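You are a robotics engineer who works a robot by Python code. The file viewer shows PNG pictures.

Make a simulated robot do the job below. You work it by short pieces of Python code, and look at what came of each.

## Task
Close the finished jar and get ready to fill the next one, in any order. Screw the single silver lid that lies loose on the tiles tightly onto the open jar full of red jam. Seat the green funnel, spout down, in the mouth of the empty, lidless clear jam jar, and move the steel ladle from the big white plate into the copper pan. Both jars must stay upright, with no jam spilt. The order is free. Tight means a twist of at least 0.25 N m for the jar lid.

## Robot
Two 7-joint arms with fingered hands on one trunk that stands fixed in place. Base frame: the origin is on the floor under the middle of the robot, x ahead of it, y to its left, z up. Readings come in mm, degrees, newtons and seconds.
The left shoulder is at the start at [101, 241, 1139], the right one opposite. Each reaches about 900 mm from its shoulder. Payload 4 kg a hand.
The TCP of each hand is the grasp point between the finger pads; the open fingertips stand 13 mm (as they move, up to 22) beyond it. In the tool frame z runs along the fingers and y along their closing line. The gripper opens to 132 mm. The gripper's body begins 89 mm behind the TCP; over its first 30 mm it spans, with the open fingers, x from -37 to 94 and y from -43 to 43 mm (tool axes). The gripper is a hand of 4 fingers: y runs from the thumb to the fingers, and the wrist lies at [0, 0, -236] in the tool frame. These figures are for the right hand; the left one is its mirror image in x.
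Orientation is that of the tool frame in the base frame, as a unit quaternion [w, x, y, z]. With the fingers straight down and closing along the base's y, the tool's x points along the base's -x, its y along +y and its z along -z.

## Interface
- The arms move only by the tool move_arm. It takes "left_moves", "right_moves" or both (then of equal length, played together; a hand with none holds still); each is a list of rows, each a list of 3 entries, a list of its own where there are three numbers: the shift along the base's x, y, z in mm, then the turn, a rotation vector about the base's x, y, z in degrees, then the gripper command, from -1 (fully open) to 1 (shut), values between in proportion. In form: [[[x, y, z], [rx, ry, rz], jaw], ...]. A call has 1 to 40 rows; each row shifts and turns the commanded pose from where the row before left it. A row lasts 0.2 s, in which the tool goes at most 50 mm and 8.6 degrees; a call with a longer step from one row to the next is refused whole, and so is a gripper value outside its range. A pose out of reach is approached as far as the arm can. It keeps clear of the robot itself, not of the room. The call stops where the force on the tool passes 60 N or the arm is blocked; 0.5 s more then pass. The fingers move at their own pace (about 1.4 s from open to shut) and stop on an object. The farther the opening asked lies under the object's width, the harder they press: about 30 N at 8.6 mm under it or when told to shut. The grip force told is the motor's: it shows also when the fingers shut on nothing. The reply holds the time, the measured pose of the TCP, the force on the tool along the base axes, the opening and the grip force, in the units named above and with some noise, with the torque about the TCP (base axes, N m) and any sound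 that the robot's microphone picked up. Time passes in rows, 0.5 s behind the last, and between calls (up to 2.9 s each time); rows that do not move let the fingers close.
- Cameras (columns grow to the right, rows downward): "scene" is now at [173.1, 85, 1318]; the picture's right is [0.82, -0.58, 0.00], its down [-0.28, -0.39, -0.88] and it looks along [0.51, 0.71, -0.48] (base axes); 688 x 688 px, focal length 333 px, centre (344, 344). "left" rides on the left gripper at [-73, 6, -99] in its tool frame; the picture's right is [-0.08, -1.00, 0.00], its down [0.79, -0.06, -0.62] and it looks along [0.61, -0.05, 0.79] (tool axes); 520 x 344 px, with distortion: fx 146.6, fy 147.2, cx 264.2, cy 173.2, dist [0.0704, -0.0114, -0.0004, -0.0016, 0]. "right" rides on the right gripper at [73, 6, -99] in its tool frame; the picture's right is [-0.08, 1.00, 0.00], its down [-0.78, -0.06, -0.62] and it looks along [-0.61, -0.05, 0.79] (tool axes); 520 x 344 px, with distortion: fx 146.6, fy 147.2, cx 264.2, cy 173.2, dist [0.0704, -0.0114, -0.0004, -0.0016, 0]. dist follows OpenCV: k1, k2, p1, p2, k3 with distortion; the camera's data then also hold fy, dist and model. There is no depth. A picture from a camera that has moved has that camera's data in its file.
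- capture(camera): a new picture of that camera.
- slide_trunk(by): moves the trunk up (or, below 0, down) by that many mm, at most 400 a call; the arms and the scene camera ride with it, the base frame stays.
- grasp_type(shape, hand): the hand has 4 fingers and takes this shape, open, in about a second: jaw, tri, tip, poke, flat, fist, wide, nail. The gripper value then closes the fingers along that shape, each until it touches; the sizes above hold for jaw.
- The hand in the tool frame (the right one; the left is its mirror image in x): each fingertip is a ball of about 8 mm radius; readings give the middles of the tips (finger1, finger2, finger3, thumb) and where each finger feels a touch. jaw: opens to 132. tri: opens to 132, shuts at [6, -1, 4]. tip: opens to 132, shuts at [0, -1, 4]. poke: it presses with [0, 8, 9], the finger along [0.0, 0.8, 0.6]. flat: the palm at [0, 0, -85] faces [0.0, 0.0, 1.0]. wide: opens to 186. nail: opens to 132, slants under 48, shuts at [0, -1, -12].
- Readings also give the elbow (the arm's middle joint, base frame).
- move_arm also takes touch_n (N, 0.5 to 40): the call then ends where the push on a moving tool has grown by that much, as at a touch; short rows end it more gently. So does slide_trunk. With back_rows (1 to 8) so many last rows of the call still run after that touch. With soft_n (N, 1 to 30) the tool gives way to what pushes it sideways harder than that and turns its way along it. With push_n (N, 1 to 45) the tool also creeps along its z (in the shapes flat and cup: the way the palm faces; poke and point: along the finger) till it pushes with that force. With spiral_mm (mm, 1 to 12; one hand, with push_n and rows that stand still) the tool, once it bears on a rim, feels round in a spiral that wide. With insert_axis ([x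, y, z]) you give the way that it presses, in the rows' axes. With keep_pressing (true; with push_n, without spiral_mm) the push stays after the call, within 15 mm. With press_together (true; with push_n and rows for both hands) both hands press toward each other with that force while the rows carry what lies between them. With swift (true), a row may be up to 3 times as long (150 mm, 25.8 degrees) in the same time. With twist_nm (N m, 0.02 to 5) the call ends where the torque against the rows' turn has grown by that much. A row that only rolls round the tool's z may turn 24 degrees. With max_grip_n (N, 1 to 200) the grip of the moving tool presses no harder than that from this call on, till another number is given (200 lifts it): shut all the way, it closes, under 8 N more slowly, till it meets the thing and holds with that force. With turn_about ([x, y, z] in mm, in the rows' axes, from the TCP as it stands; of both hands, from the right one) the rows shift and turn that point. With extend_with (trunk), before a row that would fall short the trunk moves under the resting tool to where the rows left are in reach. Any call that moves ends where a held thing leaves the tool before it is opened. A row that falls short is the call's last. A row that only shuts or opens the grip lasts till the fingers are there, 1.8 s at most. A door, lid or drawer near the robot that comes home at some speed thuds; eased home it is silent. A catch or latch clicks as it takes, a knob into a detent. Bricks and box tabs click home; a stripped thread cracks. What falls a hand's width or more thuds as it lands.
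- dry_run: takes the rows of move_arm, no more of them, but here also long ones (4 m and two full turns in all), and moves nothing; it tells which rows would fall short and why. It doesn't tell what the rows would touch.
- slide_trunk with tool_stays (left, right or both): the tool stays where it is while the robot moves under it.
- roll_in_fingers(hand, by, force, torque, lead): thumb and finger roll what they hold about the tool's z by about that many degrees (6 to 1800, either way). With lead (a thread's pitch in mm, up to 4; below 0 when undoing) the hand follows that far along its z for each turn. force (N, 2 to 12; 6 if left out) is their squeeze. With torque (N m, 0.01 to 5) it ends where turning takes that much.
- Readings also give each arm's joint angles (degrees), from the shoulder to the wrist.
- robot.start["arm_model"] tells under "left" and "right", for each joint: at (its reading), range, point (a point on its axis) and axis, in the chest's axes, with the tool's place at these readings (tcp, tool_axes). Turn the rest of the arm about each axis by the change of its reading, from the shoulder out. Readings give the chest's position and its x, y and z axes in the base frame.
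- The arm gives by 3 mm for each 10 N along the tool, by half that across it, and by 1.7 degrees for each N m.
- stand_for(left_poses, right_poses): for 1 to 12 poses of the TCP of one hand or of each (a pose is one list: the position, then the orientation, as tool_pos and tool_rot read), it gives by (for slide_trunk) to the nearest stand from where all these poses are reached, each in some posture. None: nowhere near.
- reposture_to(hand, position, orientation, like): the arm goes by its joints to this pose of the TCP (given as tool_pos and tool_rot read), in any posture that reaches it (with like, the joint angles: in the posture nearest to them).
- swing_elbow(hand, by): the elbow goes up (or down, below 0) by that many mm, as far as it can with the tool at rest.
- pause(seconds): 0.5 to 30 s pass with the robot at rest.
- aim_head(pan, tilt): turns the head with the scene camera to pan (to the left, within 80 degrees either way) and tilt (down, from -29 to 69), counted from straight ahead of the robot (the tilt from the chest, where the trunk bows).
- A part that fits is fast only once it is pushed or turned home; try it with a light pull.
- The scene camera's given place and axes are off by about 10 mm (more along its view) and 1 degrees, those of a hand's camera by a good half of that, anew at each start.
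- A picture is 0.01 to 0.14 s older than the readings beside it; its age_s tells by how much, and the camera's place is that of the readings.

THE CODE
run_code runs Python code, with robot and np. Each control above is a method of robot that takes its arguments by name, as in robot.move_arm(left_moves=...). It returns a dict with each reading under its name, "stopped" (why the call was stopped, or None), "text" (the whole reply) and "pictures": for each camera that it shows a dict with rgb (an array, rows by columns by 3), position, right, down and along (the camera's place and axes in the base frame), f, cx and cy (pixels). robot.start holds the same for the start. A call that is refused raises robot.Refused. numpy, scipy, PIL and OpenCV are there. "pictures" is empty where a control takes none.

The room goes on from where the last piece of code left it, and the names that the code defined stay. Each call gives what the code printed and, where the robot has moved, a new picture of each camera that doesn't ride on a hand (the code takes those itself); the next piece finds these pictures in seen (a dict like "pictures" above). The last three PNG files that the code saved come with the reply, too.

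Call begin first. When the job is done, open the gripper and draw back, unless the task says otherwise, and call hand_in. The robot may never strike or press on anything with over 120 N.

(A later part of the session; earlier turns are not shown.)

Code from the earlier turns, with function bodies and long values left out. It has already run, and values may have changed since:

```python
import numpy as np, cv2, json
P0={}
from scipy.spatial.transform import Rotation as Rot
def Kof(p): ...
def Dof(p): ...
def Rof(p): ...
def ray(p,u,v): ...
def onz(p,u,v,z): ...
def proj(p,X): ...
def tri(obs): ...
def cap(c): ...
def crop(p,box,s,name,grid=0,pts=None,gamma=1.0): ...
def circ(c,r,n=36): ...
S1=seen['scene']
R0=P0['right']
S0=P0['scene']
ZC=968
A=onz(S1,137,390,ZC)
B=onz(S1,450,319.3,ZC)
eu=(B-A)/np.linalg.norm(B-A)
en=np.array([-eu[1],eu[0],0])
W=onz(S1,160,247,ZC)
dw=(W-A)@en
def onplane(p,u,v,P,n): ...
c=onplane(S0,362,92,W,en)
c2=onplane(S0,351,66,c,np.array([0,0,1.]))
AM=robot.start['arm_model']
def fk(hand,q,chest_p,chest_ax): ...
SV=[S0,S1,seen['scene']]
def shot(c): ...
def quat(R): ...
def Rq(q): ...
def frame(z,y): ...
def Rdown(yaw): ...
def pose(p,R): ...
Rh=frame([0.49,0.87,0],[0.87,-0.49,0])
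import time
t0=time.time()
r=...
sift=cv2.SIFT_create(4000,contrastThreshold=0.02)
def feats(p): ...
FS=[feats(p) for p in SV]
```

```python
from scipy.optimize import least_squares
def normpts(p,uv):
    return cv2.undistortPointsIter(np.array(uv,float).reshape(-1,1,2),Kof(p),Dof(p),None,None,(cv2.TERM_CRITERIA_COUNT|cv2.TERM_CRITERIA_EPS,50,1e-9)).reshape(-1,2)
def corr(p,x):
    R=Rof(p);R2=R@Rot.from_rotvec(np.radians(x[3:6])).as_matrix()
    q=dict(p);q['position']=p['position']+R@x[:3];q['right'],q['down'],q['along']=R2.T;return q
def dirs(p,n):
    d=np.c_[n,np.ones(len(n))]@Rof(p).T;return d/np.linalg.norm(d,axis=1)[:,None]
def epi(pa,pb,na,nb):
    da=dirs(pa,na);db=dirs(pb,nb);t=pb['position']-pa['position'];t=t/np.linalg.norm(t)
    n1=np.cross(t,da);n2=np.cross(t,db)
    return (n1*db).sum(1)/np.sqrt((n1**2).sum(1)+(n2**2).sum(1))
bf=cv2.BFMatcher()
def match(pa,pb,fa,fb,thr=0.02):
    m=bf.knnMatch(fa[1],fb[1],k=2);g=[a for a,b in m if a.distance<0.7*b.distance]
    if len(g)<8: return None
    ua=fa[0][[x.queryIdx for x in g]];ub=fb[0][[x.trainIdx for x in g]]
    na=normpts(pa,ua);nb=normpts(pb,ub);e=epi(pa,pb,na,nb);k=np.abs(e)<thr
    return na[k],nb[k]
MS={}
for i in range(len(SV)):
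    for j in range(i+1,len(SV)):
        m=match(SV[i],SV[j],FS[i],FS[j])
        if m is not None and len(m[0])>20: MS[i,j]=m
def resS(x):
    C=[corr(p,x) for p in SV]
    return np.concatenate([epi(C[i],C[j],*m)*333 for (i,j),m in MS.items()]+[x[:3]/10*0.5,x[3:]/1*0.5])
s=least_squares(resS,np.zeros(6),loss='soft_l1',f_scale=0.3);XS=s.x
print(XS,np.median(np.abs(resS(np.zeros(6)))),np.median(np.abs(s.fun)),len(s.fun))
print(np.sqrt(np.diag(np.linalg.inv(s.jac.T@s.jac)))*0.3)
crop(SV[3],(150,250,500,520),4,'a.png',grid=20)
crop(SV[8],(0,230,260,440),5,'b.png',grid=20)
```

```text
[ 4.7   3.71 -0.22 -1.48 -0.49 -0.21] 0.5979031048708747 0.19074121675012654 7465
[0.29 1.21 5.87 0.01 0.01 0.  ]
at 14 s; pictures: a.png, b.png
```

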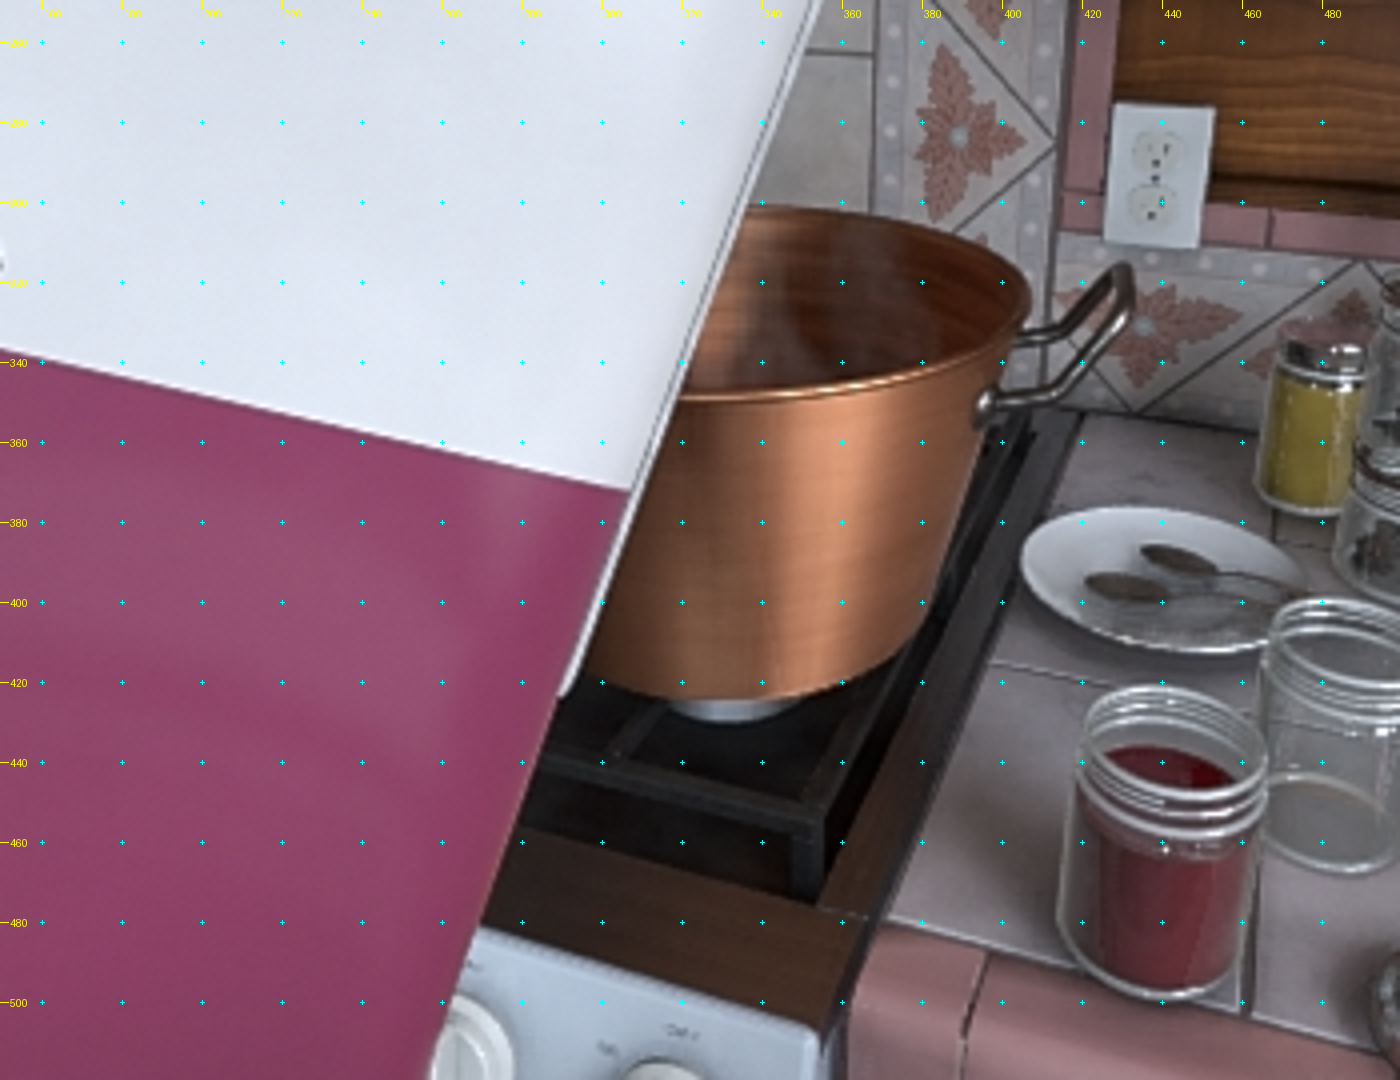

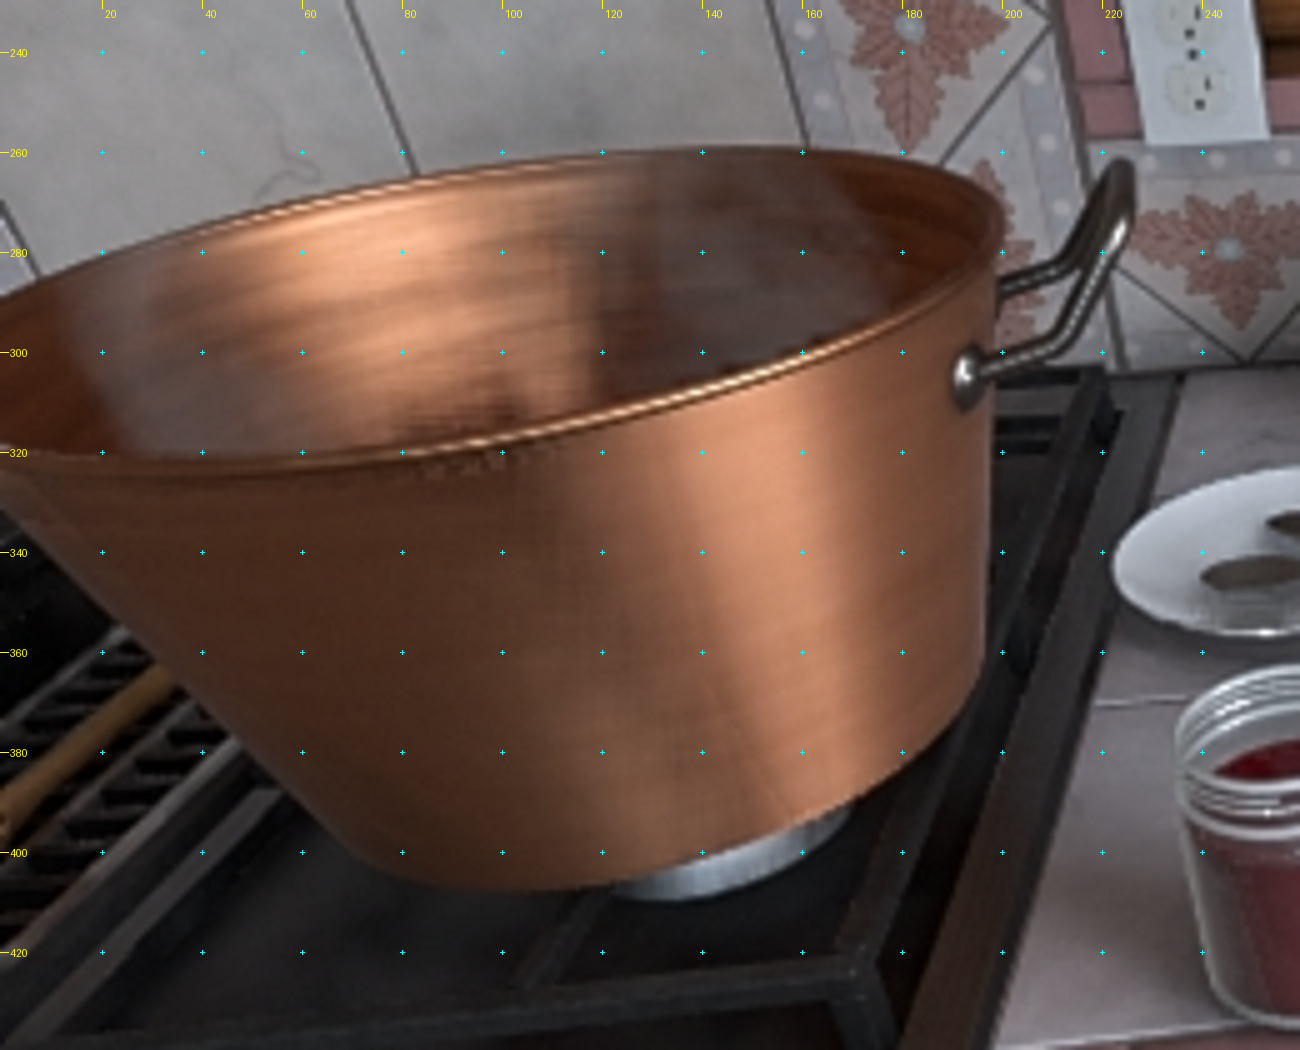

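```python
from scipy.ndimage import map_coordinates
def gray(p):
    if 'g' not in p: p['g']=cv2.cvtColor(p['rgb'],cv2.COLOR_RGB2GRAY).astype(float)
    return p['g']
def samp(p,X):
    uv=proj(p,X);return map_coordinates(gray(p),[uv[:,1],uv[:,0]],order=1,cval=np.nan)
def sweep(pref,u,v,others,zr,w=6,normal=None):
    o,d=ray(pref,u,v);g=np.mgrid[-w:w+1,-w:w+1].reshape(2,-1).T+np.array([u,v])
    D=dirs(pref,normpts(pref,g));ref=map_coordinates(gray(pref),[g[:,1],g[:,0]],order=1);ref=(ref-ref.mean())/ref.std()
    n=np.array([0,0,1.]) if normal is None else normal
    sc=[]
    for z in zr:
        X0=o+d*(z-o[2])/d[2];X=o+D*(((X0-o)@n)/(D@n))[:,None];row=[]
        for p in others:
            s=samp(p,X);row.append(np.nan if np.isnan(s).any() else ((s-s.mean())/(s.std()+1e-6)*ref).mean())
        sc.append(row)
    sc=np.array(sc);m=np.nanmean(np.clip(sc,0.3,1),1);k=np.nanargmax(m)
    return o+d*(zr[k]-o[2])/d[2],m[k],[None if np.isnan(sc[:,j]).all() else float(zr[np.nanargmax(sc[:,j])]) for j in range(len(others))]
SC=[corr(p,XS) for p in SV]
zr=np.arange(900,1080,1.)
oth=[SC[i] for i in [0,2,3,5,6,7]]
for n,uv in dict(inner=(450,319.3),t2=(347.5,343),t3=(232,368.5),t4=(167.5,384),lend=(492,298),tab=(387,274),lid=(278,346)).items():
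    print(n,sweep(SC[1],*uv,oth,zr))
```

```text
inner (array([732.31,  77.65, 948.  ]), np.float64(0.9679168838249226), [924.0, 948.0, None, 949.0, 950.0, 947.0])
t2 (array([589.45, 216.66, 949.  ]), np.float64(0.9664148730152627), [951.0, 921.0, 950.0, 949.0, 948.0, 947.0])
t3 (array([459.42, 350.08, 948.  ]), np.float64(0.9412121332600392), [948.0, None, 949.0, 947.0, None, 943.0])
t4 (array([393.55, 412.98, 948.  ]), np.float64(0.9774956481774842), [949.0, None, 949.0, None, None, 946.0])
lend (array([779.81,  19.53, 982.  ]), np.float64(0.924734578962909), [None, 982.0, None, 979.0, 982.0, 983.0])
tab (array([ 739.16,  206.42, 1007.  ]), np.float64(0.9236467144936388), [1009.0, 1007.0, None, 1003.0, 1007.0, 1006.0])
lid (array([522.01, 306.86, 961.  ]), np.float64(0.3431814276985021), [1072.0, 951.0, 1052.0, 900.0, 931.0, 975.0])
at 14 s; pictures: none, as the robot has not moved
```

```python
ZC=948
def fitcirc(obs,x0,fixz=None):
    def f(x):
        z=x[2] if fixz is None else fixz;out=[]
        for p,pts in obs:
            q=proj(p,circ([x[0],x[1],z],x[3],720))
            for uv in pts:
                d=np.linalg.norm(q-uv,axis=1);k=d.argmin();t=q[(k+1)%720]-q[k-1];t/=np.linalg.norm(t)
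                out.append(t[0]*(uv[1]-q[k,1])-t[1]*(uv[0]-q[k,0]))
        if fixz is not None: out.append(x[2]-fixz)
        return np.array(out)
    s=least_squares(f,np.array(x0,float),diff_step=1e-5);return s.x,np.abs(s.fun).max()
def cp(pts,box,s): return [(x/s+box[0]-.5,y/s+box[1]-.5) for x,y in pts]
b=(130,240)
jb=fitcirc([(SC[1],cp([(385,915),(430,950),(500,963),(570,950),(640,910),(678,860)],b,7))],[457,393,ZC,35],ZC+2);print('jam base',jb)
eb=fitcirc([(SC[1],cp([(665,600),(700,645),(770,654),(850,628),(900,575),(860,515),(780,510),(700,540)],b,7))],[567,415,ZC,35],ZC+3);print('empty base',eb)
jr=[(SC[1],cp([(252,555),(300,485),(380,448),(460,437),(550,455),(588,500),(545,570),(440,615),(350,628),(275,605)],b,7)),(SC[3],cp([(1083,740),(1105,700),(1160,685),(1230,705),(1267,755),(1240,798),(1190,803),(1120,785)],(150,250),4))]
print('jam rim',fitcirc(jr,[457,393,1040,32]))
er=[(SC[1],cp([(567,290),(610,235),(720,202),(810,212),(847,250),(800,305),(700,337),(620,335)],b,7))]
for z in [1030,1035,1040,1045,1050]: print('empty rim',fitcirc(er,[567,415,z,32],z),'jam',fitcirc(jr[:1],[457,393,z,32],z))
ld=[(SC[1],cp([(888,760),(940,690),(1050,652),(1150,672),(1186,725),(1130,800),(1020,840),(925,820)],b,7))]
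for z in [960,964]: print('lid',fitcirc(ld,[525,305,z,32],z))
fr=[(SC[1],cp([(283,335),(330,278),(470,243),(600,262),(660,325),(610,390),(470,422),(340,398)],(260,220),6))]
for z in [1007,1010]: print('funnel',fitcirc(fr,[691,282,z,55],z))
pr=[(SC[8],cp([(0,298),(200,222),(420,172),(620,150),(800,146),(940,168),(1002,220),(960,290),(800,365),(600,420),(400,460),(200,472),(50,463)],(0,230),5)),(SC[3],cp([(760,205),(880,212),(990,245),(1030,295),(990,350),(860,388),(700,400)],(150,250),4))]
print('pan',fitcirc(pr,[380,680,1160,170]))
```

```text
jam base (array([451.31, 393.66, 950.  ,  31.67]), np.float64(0.44357471300359774))
empty base (array([559.42, 412.16, 951.  ,  30.5 ]), np.float64(0.6795489674383819))
jam rim (array([ 448.3 ,  388.19, 1042.16,   31.79]), np.float64(1.2959815136288193))
empty rim (array([ 572.3 ,  425.73, 1030.  ,   32.96]), np.float64(0.49771863174454617)) jam (array([ 460.73,  405.17, 1030.  ,   33.03]), np.float64(0.7939252387535916))
empty rim (array([ 565.41,  418.49, 1035.  ,   32.34]), np.float64(0.49771853831458845)) jam (array([ 455.91,  398.31, 1035.  ,   32.42]), np.float64(0.7941394683004477))
empty rim (array([ 558.53,  411.25, 1040.  ,   31.73]), np.float64(0.49771862969958003)) jam (array([ 451.1 ,  391.46, 1040.  ,   31.8 ]), np.float64(0.794156787834943))
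empty rim (array([ 551.64,  404.01, 1045.  ,   31.12]), np.float64(0.49771864489870066)) jam (array([ 446.28,  384.6 , 1045.  ,   31.19]), np.float64(0.7941307142320344))
empty rim (array([ 544.75,  396.78, 1050.  ,   30.51]), np.float64(0.4977186427629655)) jam (array([ 441.47,  377.74, 1050.  ,   30.58]), np.float64(0.7941725105591007))
lid (array([524.2 , 309.05, 960.  ,  33.27]), np.float64(0.9116074719336305))
lid (array([520.4 , 305.83, 964.  ,  32.88]), np.float64(0.9116073463688029))
funnel (array([ 701.35,  288.42, 1007.  ,   58.11]), np.float64(0.5032150083952608))
funnel (array([ 696.22,  285.83, 1010.  ,   57.51]), np.float64(0.5032193426624736))
pan (array([ 382.71,  640.34, 1146.76,  141.28]), np.float64(1.6976658950604628))
at 14 s; pictures: none, as the robot has not moved
```

```python
ST=robot.pause(seconds=0.5)
JAW={'left':-1.,'right':-1.}
def upd(r):
    global ST
    if 'left_tool_pos' in r: ST=r
    return r
def cur(h): return np.array(ST[h+'_tool_pos'],float),Rq(ST[h+'_tool_rot'])
def show(h,r=None,full=False):
    r=r or ST
    R=Rq(r[h+'_tool_rot'])
    print(h,'pos',r[h+'_tool_pos'],'z',R[:,2].round(3),'y',R[:,1].round(3),'F',r[h+'_contact_force'],'T',r[h+'_torque'],'w',r[h+'_grip_width'],'gf',r[h+'_finger_force'],'| stop:',r.get('stopped'))
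    print('   q',r[h+'_joint angles'],'elbow',r[h+'_elbow'])
    std={'stopped','t','text','pictures','trunk travel left (down, up)','chest position','chest axes','head pan, tilt'}
    for k in r:
        if k in std: continue
        if k.startswith('left_') or k.startswith('right_'):
            if not k.startswith(h): continue
            if k.split('_',1)[1] in ['tool_pos','tool_rot','contact_force','torque','grip_width','finger_force','shape','joint angles','elbow']: continue
            if k.endswith('fingertips') and not full: continue
        print('  ',k,r[k])
def rows(p0,R0,p1,R1,jaw,step=30,rstep=6,rv=None):
    d=np.array(p1,float)-p0
    if rv is None: rv=np.degrees(Rot.from_matrix(R1@R0.T).as_rotvec())
    n=max(1,int(np.ceil(max(np.linalg.norm(d)/step,np.linalg.norm(rv)/rstep))))
    return [[(d/n).tolist(),(np.array(rv)/n).tolist(),float(jaw)] for _ in range(n)]
def plan(h,wps,jaw=None,step=30,rstep=6):
    p,R=cur(h);out=[];jaw=JAW[h] if jaw is None else jaw
    for w in wps:
        p1=p if w[0] is None else np.array(w[0],float);R1=R if w[1] is None else w[1]
        out+=rows(p,R,p1,R1,jaw,step,rstep);p,R=p1,R1
    return out
def run(h,rw,**kw):
    for i in range(0,len(rw),40):
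        r=upd(robot.move_arm(**{h+'_moves':rw[i:i+40]},**kw));JAW[h]=rw[min(i+39,len(rw)-1)][2]
        if r.get('stopped'): break
    return r
def go(h,*wps,jaw=None,step=30,rstep=6,quiet=False,**kw):
    r=run(h,plan(h,wps,jaw,step,rstep),**kw)
    if not quiet or r.get('stopped'): show(h)
    return r
def dry(h,*wps):
    r=robot.dry_run(**{h+'_moves':plan(h,wps,None,300,45)});print(r['text']);return r
def still(h,jaw=None,n=2,**kw):
    jaw=JAW[h] if jaw is None else jaw
    return run(h,[[[0,0,0],[0,0,0],float(jaw)]]*n,**kw)
def RX(a): return Rot.from_euler('x',a,degrees=True).as_matrix()
def RY(a): return Rot.from_euler('y',a,degrees=True).as_matrix()
def RZ(a): return Rot.from_euler('z',a,degrees=True).as_matrix()
zr=np.arange(1330,1500,1.)
print(sweep(SC[8],412,80,[SC[0],SC[2],SC[7]],zr,normal=en))
print(sweep(SC[8],176,72,[SC[0],SC[2],SC[7],SC[3]],zr,normal=en))
zr=np.arange(1050,1290,1.)
print('pan handle',sweep(SC[8],224,264,[SC[0],SC[2],SC[7],SC[3],SC[1]],zr,normal=en))
print('mug',sweep(SC[8],394,183,[SC[0],SC[2],SC[7],SC[5],SC[1]],zr,normal=en))
dry('left',((430,330,1260),Rdown(-45)),((520,280,1180),Rdown(-120)))
```

```text
(array([ 799.34,  352.34, 1421.  ]), np.float64(0.9489313359363011), [1421.0, 1422.0, 1421.0])
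(array([ 553.62,  604.4 , 1422.  ]), np.float64(0.9109059374213101), [1421.0, 1422.0, 1423.0, 1421.0])
pan handle (array([ 532.34,  541.17, 1159.  ]), np.float64(0.8340058272796849), [1160.0, 1156.0, 1157.0, 1160.0, 1155.0])
mug (array([ 841.94,  394.69, 1271.  ]), np.float64(0.9901642775585546), [1271.0, 1271.0, 1271.0, 1271.0, 1271.0])
left hand would fall short: row 1, 2, 3, 4 (row 1: the arm would meet the robot's body; short by 43.0 mm and 9.0 degrees; another posture of the arm reaches the last pose; with extend_with the robot looks for a place from which the rows are in reach)
left fingertips at the last pose, as now bent (base frame): [[572.0, 223.0, 1174.0], [584.0, 243.0, 1174.0], [595.0, 263.0, 1174.0], [454.0, 318.0, 1175.0]]
at 14 s; pictures: scene
```

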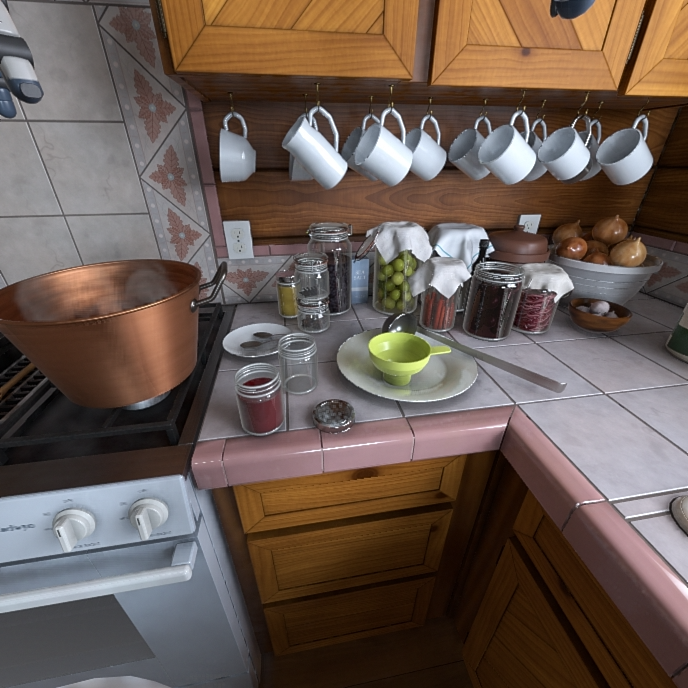

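```python
def ik(h,p,R,q0,st=None,elb=None,wq=0.02):
    st=st or ST;rg=np.array(AM[h]['range']);p=np.array(p,float)
    def f(q):
        P,Rr=fk(h,q,st['chest position'],st['chest axes'])
        out=[P[-1]-p,3*np.degrees(Rot.from_matrix(Rr@R.T).as_rotvec()),wq*(q-q0)]
        if elb is not None: out.append(0.03*(P[3]-elb))
        return np.concatenate(out)
    q0=np.clip(np.array(q0,float),rg[:,0]+.1,rg[:,1]-.1)
    s=least_squares(f,q0,bounds=(rg[:,0],rg[:,1]),max_nfev=60)
    P,Rr=fk(h,s.x,st['chest position'],st['chest axes'])
    return s.x,np.linalg.norm(s.fun[:6]),P
rng=np.random.default_rng(0)
def iks(h,p,R,n=20,st=None):
    rg=np.array(AM[h]['range']);out=[]
    for i in range(n):
        q,e,P=ik(h,p,R,rng.uniform(rg[:,0],rg[:,1]),st,wq=0.005)
        if e<2: out.append((q,P))
    out.sort(key=lambda a:-a[1][3,2])
    for q,P in out: print(q.round(0),'elb',P[3].round(0),'wr',P[5].round(0))
    return out
print('look');o=iks('left',(520,280,1180),Rdown(-120),25)
print('lid on jar');o=iks('left',(451,392,1050),Rdown(-90),25)
print('lid pick');o=iks('left',(523,308,962),Rdown(-90),25)
def Rside(ang,pit):
    a=np.radians(ang);pp=np.radians(pit)
    return frame([np.cos(a)*np.cos(pp),np.sin(a)*np.cos(pp),-np.sin(pp)],[np.sin(a),-np.cos(a),0])
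print('right hold');o=iks('right',(451,392,990),Rside(75,10),25)
```

```text
look
[ 170.  -22.  -34.   91. -150.   83.  118.] elb [ 242.  125. 1431.] wr [ 520.  280. 1416.]
[170. -23. -35.  91.  31. -83. -63.] elb [ 244.  122. 1428.] wr [ 520.  280. 1416.]
[ 170.  -23.  -35.   91. -149.   83.  117.] elb [ 244.  122. 1428.] wr [ 520.  280. 1416.]
[ 170.  -23.  -35.   91. -149.   83.  117.] elb [ 244.  122. 1428.] wr [ 520.  280. 1416.]
[ 170.  -23.  -35.   91. -149.   83.  117.] elb [ 244.  122. 1428.] wr [ 520.  280. 1416.]
[ 170.  -23.  -35.   91. -149.   83.  117.] elb [ 244.  122. 1428.] wr [ 520.  280. 1416.]
[ 170.  -23.  -35.   91. -149.   83.  117.] elb [ 244.  122. 1428.] wr [ 520.  280. 1416.]
[170.  33.  34.  91. -39. -88.  -1.] elb [ 232.  415. 1404.] wr [ 520.  280. 1416.]
[163.  40.  47.  91. -47. -94.   5.] elb [ 250.  443. 1373.] wr [ 520.  280. 1416.]
[ -43.  132.  -93.   91.  -64. -112.   18.] elb [ 306.  475. 1285.] wr [ 520.  280. 1416.]
[ 135.   48.   90.   91.  -66. -114.   19.] elb [ 311.  475. 1276.] wr [ 520.  280. 1416.]
[ 133.   48.   93.   91.  113.  115. -161.] elb [ 314.  475. 1272.] wr [ 520.  280. 1416.]
[ 133.   48.   93.   91.  113.  115. -161.] elb [ 314.  475. 1272.] wr [ 520.  280. 1416.]
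[ 133.   48.   93.   91.  -67. -115.   19.] elb [ 314.  475. 1272.] wr [ 520.  280. 1416.]
[ 133.   48.   93.   91.  -67. -115.   19.] elb [ 314.  475. 1272.] wr [ 520.  280. 1416.]
lid on jar
[170.  -9. -35. 114.  23. -55. -45.] elb [ 249.  206. 1448.] wr [ 451.  392. 1286.]
[170.  -9. -35. 114.  23. -55. -45.] elb [ 249.  206. 1448.] wr [ 451.  392. 1286.]
[ 156.  -23.  -53.  114. -134.   67.  115.] elb [ 305.  130. 1392.] wr [ 451.  392. 1286.]
[ 155.  -23.  -54.  114. -134.   67.  115.] elb [ 307.  128. 1391.] wr [ 451.  392. 1286.]
[ 155.  -23.  -54.  114. -134.   67.  115.] elb [ 307.  128. 1391.] wr [ 451.  392. 1286.]
[  -9.  113. -147.  114.  -66.  -91.   35.] elb [ 175.  550. 1269.] wr [ 451.  392. 1286.]
[ 170.   68.   35.  114.  113.   92. -145.] elb [ 177.  552. 1264.] wr [ 451.  392. 1286.]
[ -30.  106. -120.  114.  -72. -101.   39.] elb [ 191.  563. 1219.] wr [ 451.  392. 1286.]
[ -33.  106. -116.  114.  -72. -102.   39.] elb [ 193.  563. 1214.] wr [ 451.  392. 1286.]
[ 104.   75.  113.  114.  102.  113. -138.] elb [ 217.  564. 1156.] wr [ 451.  392. 1286.]
[ 104.   75.  113.  114.  -78. -113.   42.] elb [ 217.  564. 1156.] wr [ 451.  392. 1286.]
[  98.   74.  120.  114.  101.  115. -137.] elb [ 221.  563. 1147.] wr [ 451.  392. 1286.]
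[  98.   74.  120.  114.  -79. -115.   43.] elb [ 221.  563. 1147.] wr [ 451.  392. 1286.]
lid pick
[162.   6.  -7. 109.  -2. -41.  -8.] elb [ 296.  277. 1420.] wr [ 523.  308. 1198.]
[154. -18. -27. 109.  40. -49. -43.] elb [ 321.  150. 1387.] wr [ 523.  308. 1198.]
[ 154.  -18.  -28.  109. -138.   50.  136.] elb [ 323.  145. 1384.] wr [ 523.  308. 1198.]
[ 151.  -23.  -34.  109. -132.   54.  131.] elb [ 329.  121. 1368.] wr [ 523.  308. 1198.]
[154.  44.  28. 109. -60. -63.  38.] elb [ 279.  467. 1327.] wr [ 523.  308. 1198.]
[ -35.  128. -137.  109.  -69.  -73.   43.] elb [ 281.  497. 1280.] wr [ 523.  308. 1198.]
[141.  54.  49. 109. -71. -77.  45.] elb [ 282.  506. 1262.] wr [ 523.  308. 1198.]
[ -45.  123. -123.  109.  106.   81. -134.] elb [ 284.  513. 1242.] wr [ 523.  308. 1198.]
[129.  59.  65. 109. -77. -85.  47.] elb [ 286.  519. 1221.] wr [ 523.  308. 1198.]
[ 125.   60.   71.  109.  101.   87. -132.] elb [ 287.  521. 1207.] wr [ 523.  308. 1198.]
[113.  61.  85. 109. -83. -93.  48.] elb [ 291.  525. 1176.] wr [ 523.  308. 1198.]
[111.  61.  88. 109. -83. -94.  49.] elb [ 292.  525. 1171.] wr [ 523.  308. 1198.]
[ 107.   61.   94.  109.   95.   97. -131.] elb [ 294.  525. 1158.] wr [ 523.  308. 1198.]
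[  80.   55.  129.  109.  -95. -113.   49.] elb [ 308.  508. 1075.] wr [ 523.  308. 1198.]
[  78.   54.  132.  109.  -97. -115.   49.] elb [ 310.  505. 1068.] wr [ 523.  308. 1198.]
right hold
[121. -23.  55.  89. -26.  36.  60.] elb [ 395.  -85. 1225.] wr [ 391.  167. 1031.]
[ 121.  -23.   55.   89.  154.  -36. -120.] elb [ 395.  -85. 1225.] wr [ 391.  167. 1031.]
[ 120.  -22.   56.   89.  155.  -35. -122.] elb [ 399.  -90. 1218.] wr [ 391.  167. 1031.]
[119. -22.  57.  89. -25.  35.  57.] elb [ 400.  -91. 1217.] wr [ 391.  167. 1031.]
[ 117.  -20.   59.   89.  156.  -34. -128.] elb [ 407.  -99. 1205.] wr [ 391.  167. 1031.]
[100. -13.  73.  89. -11.  28.  16.] elb [ 428. -136. 1121.] wr [ 391.  167. 1031.]
[100. -13.  74.  89. -11.  28.  15.] elb [ 428. -136. 1119.] wr [ 391.  167. 1031.]
[ 96. -12.  77.  89.  -7.  27.   7.] elb [ 428. -142. 1099.] wr [ 391.  167. 1031.]
[ 93. -12.  79.  89.  -4.  27.   0.] elb [ 426. -144. 1085.] wr [ 391.  167. 1031.]
[ 93. -11.  80.  89.  -3.  27.  -1.] elb [ 426. -145. 1082.] wr [ 391.  167. 1031.]
[ 85. -11.  87.  89.   6.  27. -20.] elb [ 418. -150. 1040.] wr [ 391.  167. 1031.]
[ 48. -19. 119.  89.  28.  40. -90.] elb [ 301. -106.  894.] wr [ 391.  167. 1031.]
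at 14 s; pictures: none, as the robot has not moved
```

```python
def clear(P):
    # rough distances of a point to pan and cabinet and counter
    dpan=np.hypot(max(0,np.hypot(P[0]-383,P[1]-640)-145),max(0,P[2]-1150))
    dph=np.linalg.norm(P-np.array([520,520,1155]))-35
    n=P[0]*.715+P[1]*.699;u=P[0]*.699-P[1]*.715
    dcab=np.sqrt(max(0,812-n)**2+max(0,1405-P[2])**2+max(0,-65-u)**2)
    return min(dpan,dph),dcab
def linkclear(h,q,st=None):
    st=st or ST
    P,R=fk(h,q,st['chest position'],st['chest axes'])
    pts=[P[a]+(P[b]-P[a])*t for a,b in [(1,3),(3,5),(5,7)] for t in np.linspace(0,1,8)]
    c=np.array([clear(x) for x in pts]);return P,R,c.min(0)
def simpath(h,q1,n=8):
    q0=np.array(ST[h+'_joint angles'])
    for t in np.linspace(0,1,n+1):
        P,R,c=linkclear(h,q0+(np.array(q1)-q0)*t);print(round(t,2),'tcp',P[7].round(0),'wr',P[5].round(0),'elb',P[3].round(0),'clr',c.round(0))
qL,e,P=ik('left',(470,330,1200),Rdown(-90),[165,35,30,100,-45,-75,15]);print(qL,e);simpath('left',qL)
qR,e,P=ik('right',(470,60,1130),Rside(60,25),[100,10,70,100,0,30,0]);print(qR,e);simpath('right',qR)
```

```text
[ 170.     49.87   47.62   97.02  -49.98 -101.76   35.31] 0.0077319513097009315
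0.0 tcp [ 316.  490. 1361.] wr [ 316.  490. 1597.] elb [ 231.  217. 1456.] clr [212. 252.]
0.12 tcp [ 338.  494. 1287.] wr [ 383.  536. 1515.] elb [ 239.  259. 1453.] clr [137. 171.]
0.25 tcp [ 355.  483. 1225.] wr [ 443.  547. 1434.] elb [ 244.  299. 1446.] clr [ 76. 114.]
0.38 tcp [ 370.  461. 1178.] wr [ 492.  526. 1370.] elb [ 246.  335. 1436.] clr [44. 99.]
0.5 tcp [ 387.  434. 1146.] wr [ 527.  483. 1330.] elb [ 245.  369. 1423.] clr [ 60. 123.]
0.62 tcp [ 406.  405. 1131.] wr [ 545.  430. 1321.] elb [ 240.  401. 1409.] clr [ 91. 148.]
0.75 tcp [ 428.  376. 1133.] wr [ 542.  381. 1340.] elb [ 233.  432. 1392.] clr [123. 171.]
0.88 tcp [ 451.  349. 1156.] wr [ 518.  345. 1383.] elb [ 221.  460. 1374.] clr [149. 202.]
1.0 tcp [ 470.  330. 1200.] wr [ 470.  330. 1436.] elb [ 207.  488. 1353.] clr [167. 245.]
[148.73  35.    61.07 136.63  36.39  23.04   3.34] 0.019582021043485737
0.0 tcp [ 388.   17. 1377.] wr [ 388.   16. 1613.] elb [ 238. -214. 1453.] clr [529. 523.]
0.12 tcp [ 398.   60. 1340.] wr [ 414.    5. 1569.] elb [ 253. -241. 1447.] clr [475. 490.]
0.25 tcp [ 399.  100. 1313.] wr [ 433.   -8. 1521.] elb [ 267. -267. 1439.] clr [428. 466.]
0.38 tcp [ 400.  130. 1296.] wr [ 443.  -24. 1470.] elb [ 279. -293. 1428.] clr [393. 448.]
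0.5 tcp [ 408.  149. 1282.] wr [ 445.  -41. 1417.] elb [ 290. -319. 1415.] clr [371. 434.]
0.62 tcp [ 424.  153. 1264.] wr [ 438.  -61. 1365.] elb [ 299. -345. 1400.] clr [360. 426.]
0.75 tcp [ 445.  140. 1235.] wr [ 421.  -81. 1316.] elb [ 306. -370. 1384.] clr [361. 431.]
0.88 tcp [ 464.  109. 1190.] wr [ 396. -103. 1270.] elb [ 310. -394. 1366.] clr [381. 458.]
1.0 tcp [ 470.   60. 1130.] wr [ 363. -126. 1230.] elb [ 312. -417. 1346.] clr [428. 514.]
at 14 s; pictures: none, as the robot has not moved
```

```python
def handpts(h,p,R):
    s=-1 if h=='left' else 1
    L=np.array([[23,82,13],[-23,82,13],[0,-85,13],[40,82,-40],[-40,82,-40],[0,-85,-40],[94*s,20,-89],[94*s,-20,-89],[94*s,0,-125],[0,0,-89]],float)
    return p+L@R.T
def pathclear(h,q0,q1,n=12):
    out=[]
    for t in np.linspace(0,1,n+1):
        P,R,c=linkclear(h,np.array(q0)+(np.array(q1)-q0)*t)
        c2=np.array([clear(x) for x in handpts(h,P[7],R)]).min(0);out.append(np.r_[c,c2])
    return np.array(out).min(0)
q0=np.array(ST['left_joint angles'])
for p in [(480,330,1260),(520,280,1270),(540,220,1270),(500,200,1250),(560,250,1300),(470,250,1230)]:
    q,e,P=ik('left',p,Rdown(-60),[165,35,30,100,-45,-75,15]);print(p,q.round(0),round(e,1),P[3].round(0),pathclear('left',q0,q))
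print(robot.dry_run(left_moves=[[[80,-20,-60],[0,0,0],-1],[[60,-40,-40],[0,0,0],-1],[[20,-60,-40],[0,0,0],-1]])['text'])
```

```text
(480, 330, 1260) [ 170.   44.   50.   85.  -47. -108.   61.] 0.0 [ 215.  460. 1377.] [ 67.83  96.53   0.   129.41]
(520, 280, 1270) [ 170.   29.   39.   75.  -37. -102.   55.] 0.0 [ 235.  391. 1417.] [ 91.47 112.51  16.63 128.5 ]
(540, 220, 1270) [170.  17.  31.  71. -25. -97.  52.] 0.0 [ 247.  323. 1439.] [112.56 133.01  33.13 128.3 ]
(500, 200, 1250) [170.  26.  44.  84. -33. -96.  66.] 0.0 [ 237.  369. 1427.] [ 94.61 121.81  28.84 130.26]
(560, 250, 1300) [ 166.   16.   31.   58.  -27. -105.   46.] 0.0 [ 269.  319. 1428.] [119.77 131.48  49.73 126.77]
(470, 250, 1230) [170.  39.  50.  94. -41. -99.  71.] 0.0 [ 222.  436. 1394.] [ 69.66 108.82   0.   129.61]
left hand would fall short: row 3 (row 3: the arm would meet the robot's body; short by 75.0 mm and 0.0 degrees; another posture of the arm reaches the last pose; with extend_with the robot looks for a place from which the rows are in reach)
left fingertips at the last pose, as now bent (base frame): [[500.0, 446.0, 1216.0], [477.0, 446.0, 1216.0], [454.0, 446.0, 1216.0], [477.0, 296.0, 1217.0]]
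at 14 s; pictures: scene
```

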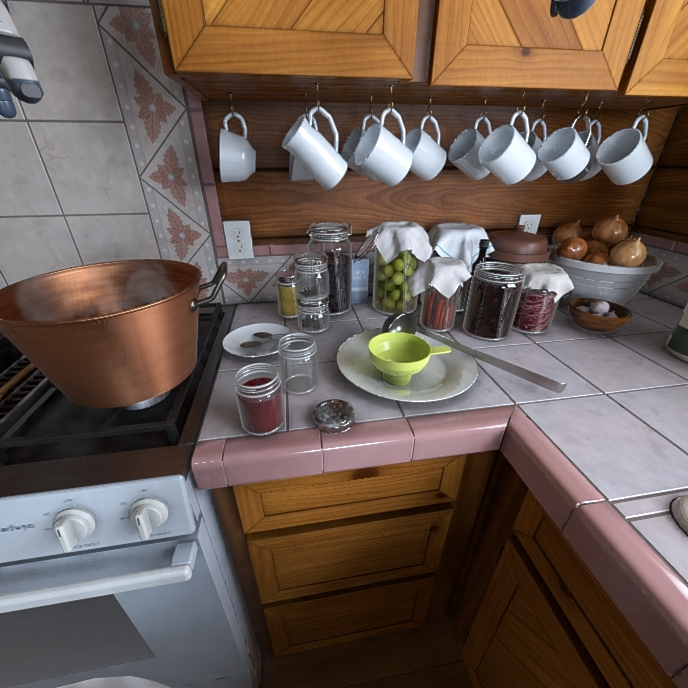

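```python
qR,e,P=ik('right',(520,-60,1150),Rside(40,25),[90,30,70,110,0,30,0],elb=np.array([300,-480,1200]));print(qR,e);simpath('right',qR)
def repo(h,p,R,like=None):
    kw={} if like is None else dict(like=[float(x) for x in like])
    r=upd(robot.reposture_to(hand=h,position=[float(x) for x in p],orientation=quat(R),**kw));show(h);return r
r=robot.aim_head(pan=0,tilt=25)
```

```text
[118.26  55.74  97.38 140.35  59.01  54.74 -28.08] 0.03106307007874712
0.0 tcp [ 388.   17. 1377.] wr [ 388.   16. 1613.] elb [ 238. -214. 1453.] clr [529. 523.]
0.12 tcp [ 391.   78. 1350.] wr [ 426.  -10. 1567.] elb [ 271. -256. 1438.] clr [462. 481.]
0.25 tcp [ 383.  125. 1358.] wr [ 450.  -36. 1517.] elb [ 300. -297. 1414.] clr [424. 453.]
0.38 tcp [ 390.  148. 1386.] wr [ 461.  -63. 1467.] elb [ 322. -337. 1385.] clr [420. 431.]
0.5 tcp [ 422.  143. 1407.] wr [ 459.  -91. 1418.] elb [ 337. -376. 1350.] clr [430. 411.]
0.62 tcp [ 470.  115. 1398.] wr [ 447. -119. 1371.] elb [ 343. -414. 1313.] clr [440. 395.]
0.75 tcp [ 516.   71. 1347.] wr [ 425. -146. 1328.] elb [ 340. -449. 1275.] clr [454. 398.]
0.88 tcp [ 538.   12. 1258.] wr [ 394. -173. 1287.] elb [ 328. -481. 1238.] clr [483. 444.]
1.0 tcp [ 520.  -60. 1150.] wr [ 356. -198. 1250.] elb [ 308. -509. 1205.] clr [545. 545.]
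at 16 s; pictures: scene
```

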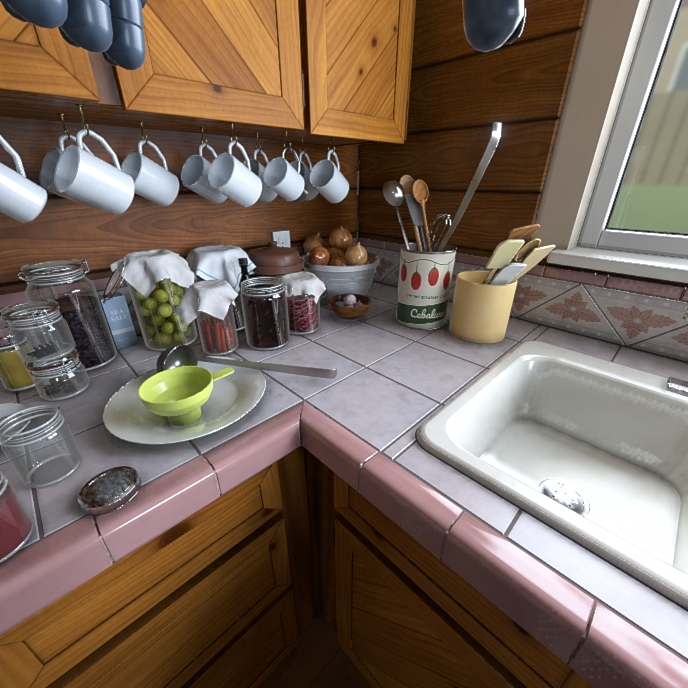

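```python
SV.append(seen['scene'])
r=robot.aim_head(pan=-45,tilt=25);robot.pause(seconds=0.5);SV.append(cap('scene'))
for uv in [(95,186),(45,233),(112,213)]:
    print(uv,onz(R0,*uv,960),onz(R0,*uv,1150))
```

```text
(95, 186) [ 731.65 -766.    960.  ] [ 577.64 -475.19 1150.  ]
(45, 233) [ 1054.81 -1293.2    960.  ] [ 781.69 -808.08 1150.  ]
(112, 213) [ 920.17 -825.37  960.  ] [ 696.68 -512.68 1150.  ]
at 18 s; pictures: scene
```

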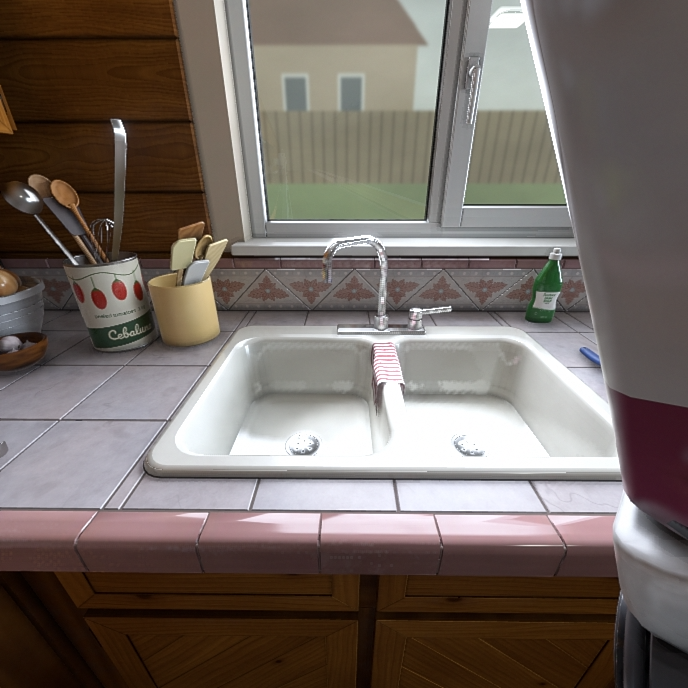

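```python
robot.aim_head(pan=35,tilt=28)
qR,e,P=ik('right',(560,-80,1150),Rside(40,25),[95,30,80,110,20,30,0],elb=np.array([330,-450,1150]));print(qR,e,P[3])
r=repo('right',(560,-80,1150),Rside(40,25),qR);print(r['t'],r['chest position'])
q0=np.array(ST['left_joint angles'])
for p,like in [((430,420,1330),[170,0,-40,65,10,-105,20]),((480,400,1310),[170,0,-20,65,10,-105,20]),((500,330,1310),[170,10,10,65,10,-105,20])]:
    q,e,P=ik('left',p,Rdown(-20),like);print(p,q.round(0),round(e,1),P[3].round(0),pathclear('left',q0,q))
```

```text
[ 98.04  54.61 117.35 133.63  62.16  59.52 -43.64] 0.07644874139416656 [ 321.74 -506.54 1139.12]
right pos [559.4, -80.3, 1150.4] z [ 0.69  0.58 -0.42] y [ 0.64 -0.77  0.  ] F [0.1, 0.0, 0.4] T [0.0, -0.01, -0.01] w 132.0 gf 0.0 | stop: None
   q [106.1, 56.9, 108.3, 133.9, 62.6, 54.8, -40.8] elbow [311.9, -512.3, 1164.4]
23.5 [80.9, -1.1, 1141.9]
(430, 420, 1330) [ 170.  -12.  -62.   72.   26. -106.   18.] 0.0 [ 239.  194. 1450.] [185.74 210.9  134.76 124.73]
(480, 400, 1310) [ 170.   -9.  -50.   68.   22. -103.   29.] 0.0 [ 244.  209. 1449.] [164.   189.08 115.07 110.13]
(500, 330, 1310) [ 170.  -15.  -45.   69.   26. -104.   36.] 0.0 [ 244.  172. 1444.] [188.23 211.74 134.9  124.98]
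at 23 s; pictures: scene
```

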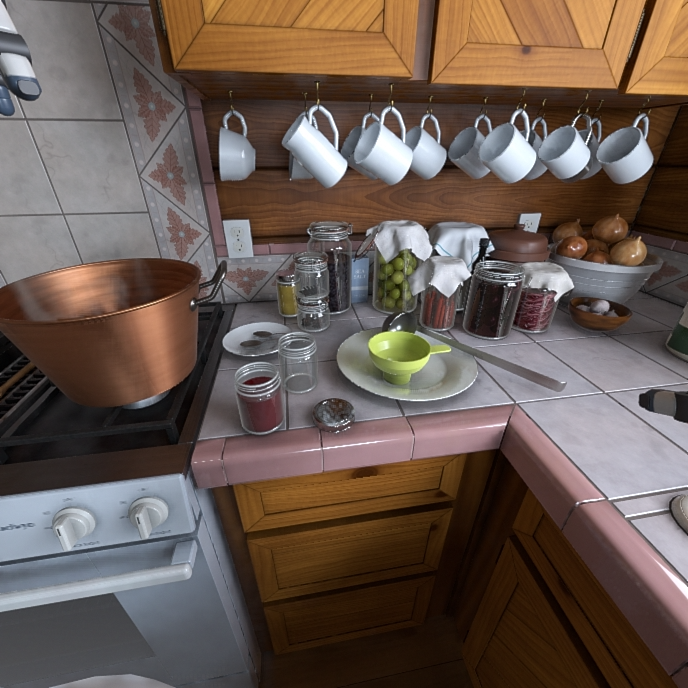

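```python
LV=[P0['left']];RV=[P0['right'],cap('right')]
qa,e,P=ik('left',(500,330,1310),Rdown(-20),[170,-15,-45,69,26,-104,36])
qb,e2,P2=ik('left',(530,260,1290),Rdown(-40),[170,25,35,70,-35,-104,60]);print(qb,e2,P2[3],pathclear('left',qa,qb))
r=go('left',((480,400,1310),Rdown(-20)),step=25)
if not r['stopped']:
    LV.append(cap('left'))
    simpath('left',qb);print(pathclear('left',np.array(ST['left_joint angles']),qb))
    crop(LV[-1],(0,0,520,344),2.5,'a.png')
```

```text
[ 170.     22.57   35.1    68.68  -31.07 -102.97   71.35] 0.0018515015452130808 [ 242.25  355.74 1429.93] [195.11 190.61 113.91 143.56]
left pos [480.6, 399.1, 1309.7] z [-0. -0. -1.] y [ 0.34  0.94 -0.  ] F [-0.5, 0.2, -0.4] T [0.02, 0.01, 0.01] w 131.8 gf 0.0 | stop: None
   q [159.2, -15.4, -70.1, 69.0, 37.4, -109.0, 17.3] elbow [288.0, 177.2, 1421.1]
   left joints allow a turn about the tool's z of [200.0, -160.0]
0.0 tcp [ 481.  397. 1309.] wr [ 481.  398. 1546.] elb [ 289.  178. 1421.] clr [166. 189.]
0.12 tcp [ 485.  393. 1270.] wr [ 517.  411. 1504.] elb [ 289.  203. 1425.] clr [140. 155.]
0.25 tcp [ 489.  382. 1241.] wr [ 546.  408. 1469.] elb [ 288.  227. 1428.] clr [131. 136.]
0.38 tcp [ 494.  365. 1222.] wr [ 569.  392. 1444.] elb [ 285.  250. 1431.] clr [136. 131.]
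0.5 tcp [ 500.  346. 1213.] wr [ 584.  366. 1433.] elb [ 280.  272. 1432.] clr [150. 139.]
0.62 tcp [ 508.  324. 1215.] wr [ 588.  335. 1437.] elb [ 273.  293. 1433.] clr [170. 157.]
0.75 tcp [ 517.  302. 1229.] wr [ 581.  304. 1456.] elb [ 264.  314. 1434.] clr [195. 184.]
0.88 tcp [ 525.  280. 1255.] wr [ 562.  278. 1488.] elb [ 253.  335. 1434.] clr [225. 216.]
1.0 tcp [ 529.  261. 1294.] wr [ 528.  261. 1530.] elb [ 241.  357. 1432.] clr [259. 251.]
[130.92 131.22  49.6  113.82]
at 26 s; pictures: scene, a.png
```

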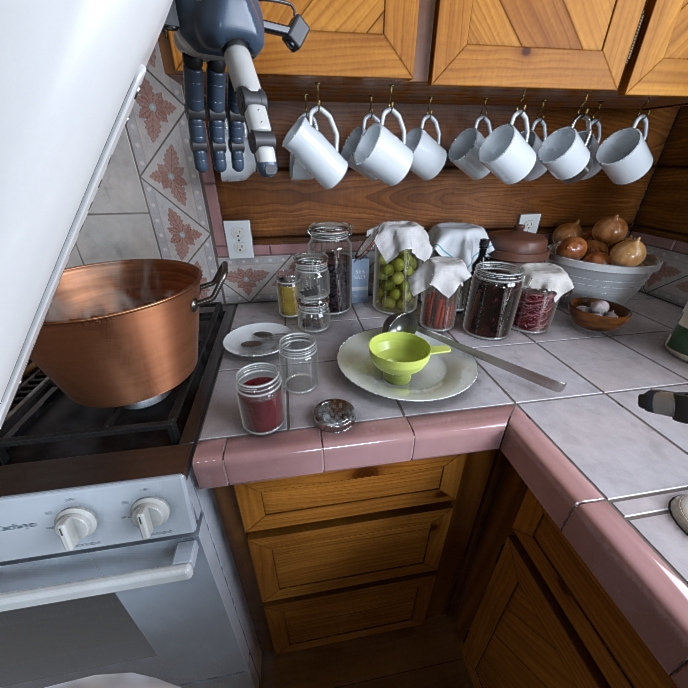

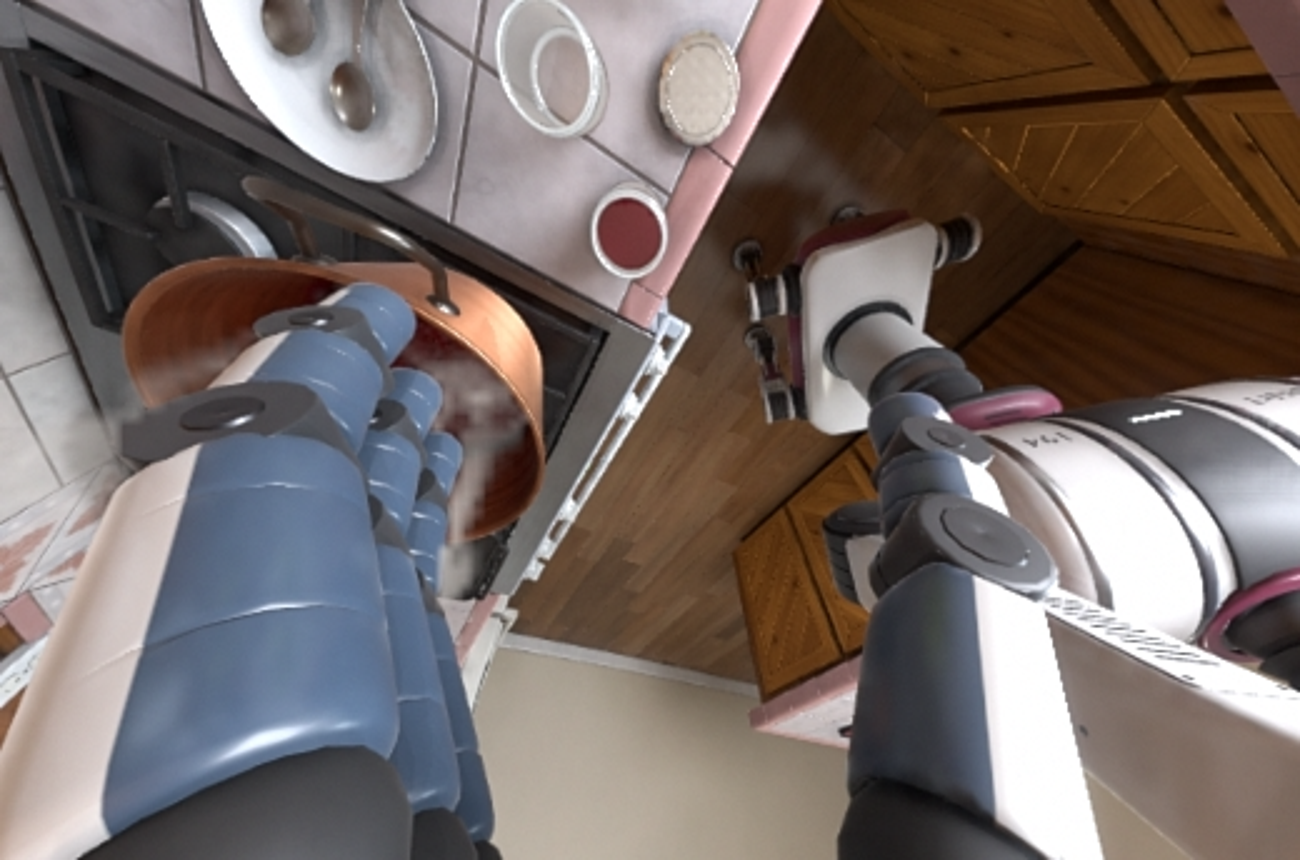

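```python
SV.append(seen['scene']);STs={len(SV)-1:ST}
r=repo('left',(530,260,1290),Rdown(-40),qb)
LV.append(cap('left'))
dry('left',((540,260,1180),Rdown(-100)),((600,230,1150),Rdown(-150)))
```

```text
left pos [530.1, 261.0, 1290.1] z [ 0.  0. -1.] y [0.64 0.77 0.  ] F [0.2, -0.6, -0.7] T [-0.03, 0.0, 0.0] w 131.8 gf 0.1 | stop: None
   q [169.9, 23.2, 36.3, 69.1, -31.9, -103.2, 72.2] elbow [243.2, 361.0, 1428.0]
every row is in reach
left fingertips at the last pose, as now bent (base frame): [[617.0, 153.0, 1145.0], [637.0, 165.0, 1145.0], [657.0, 176.0, 1145.0], [562.0, 295.0, 1146.0]]
at 29 s; pictures: scene
```

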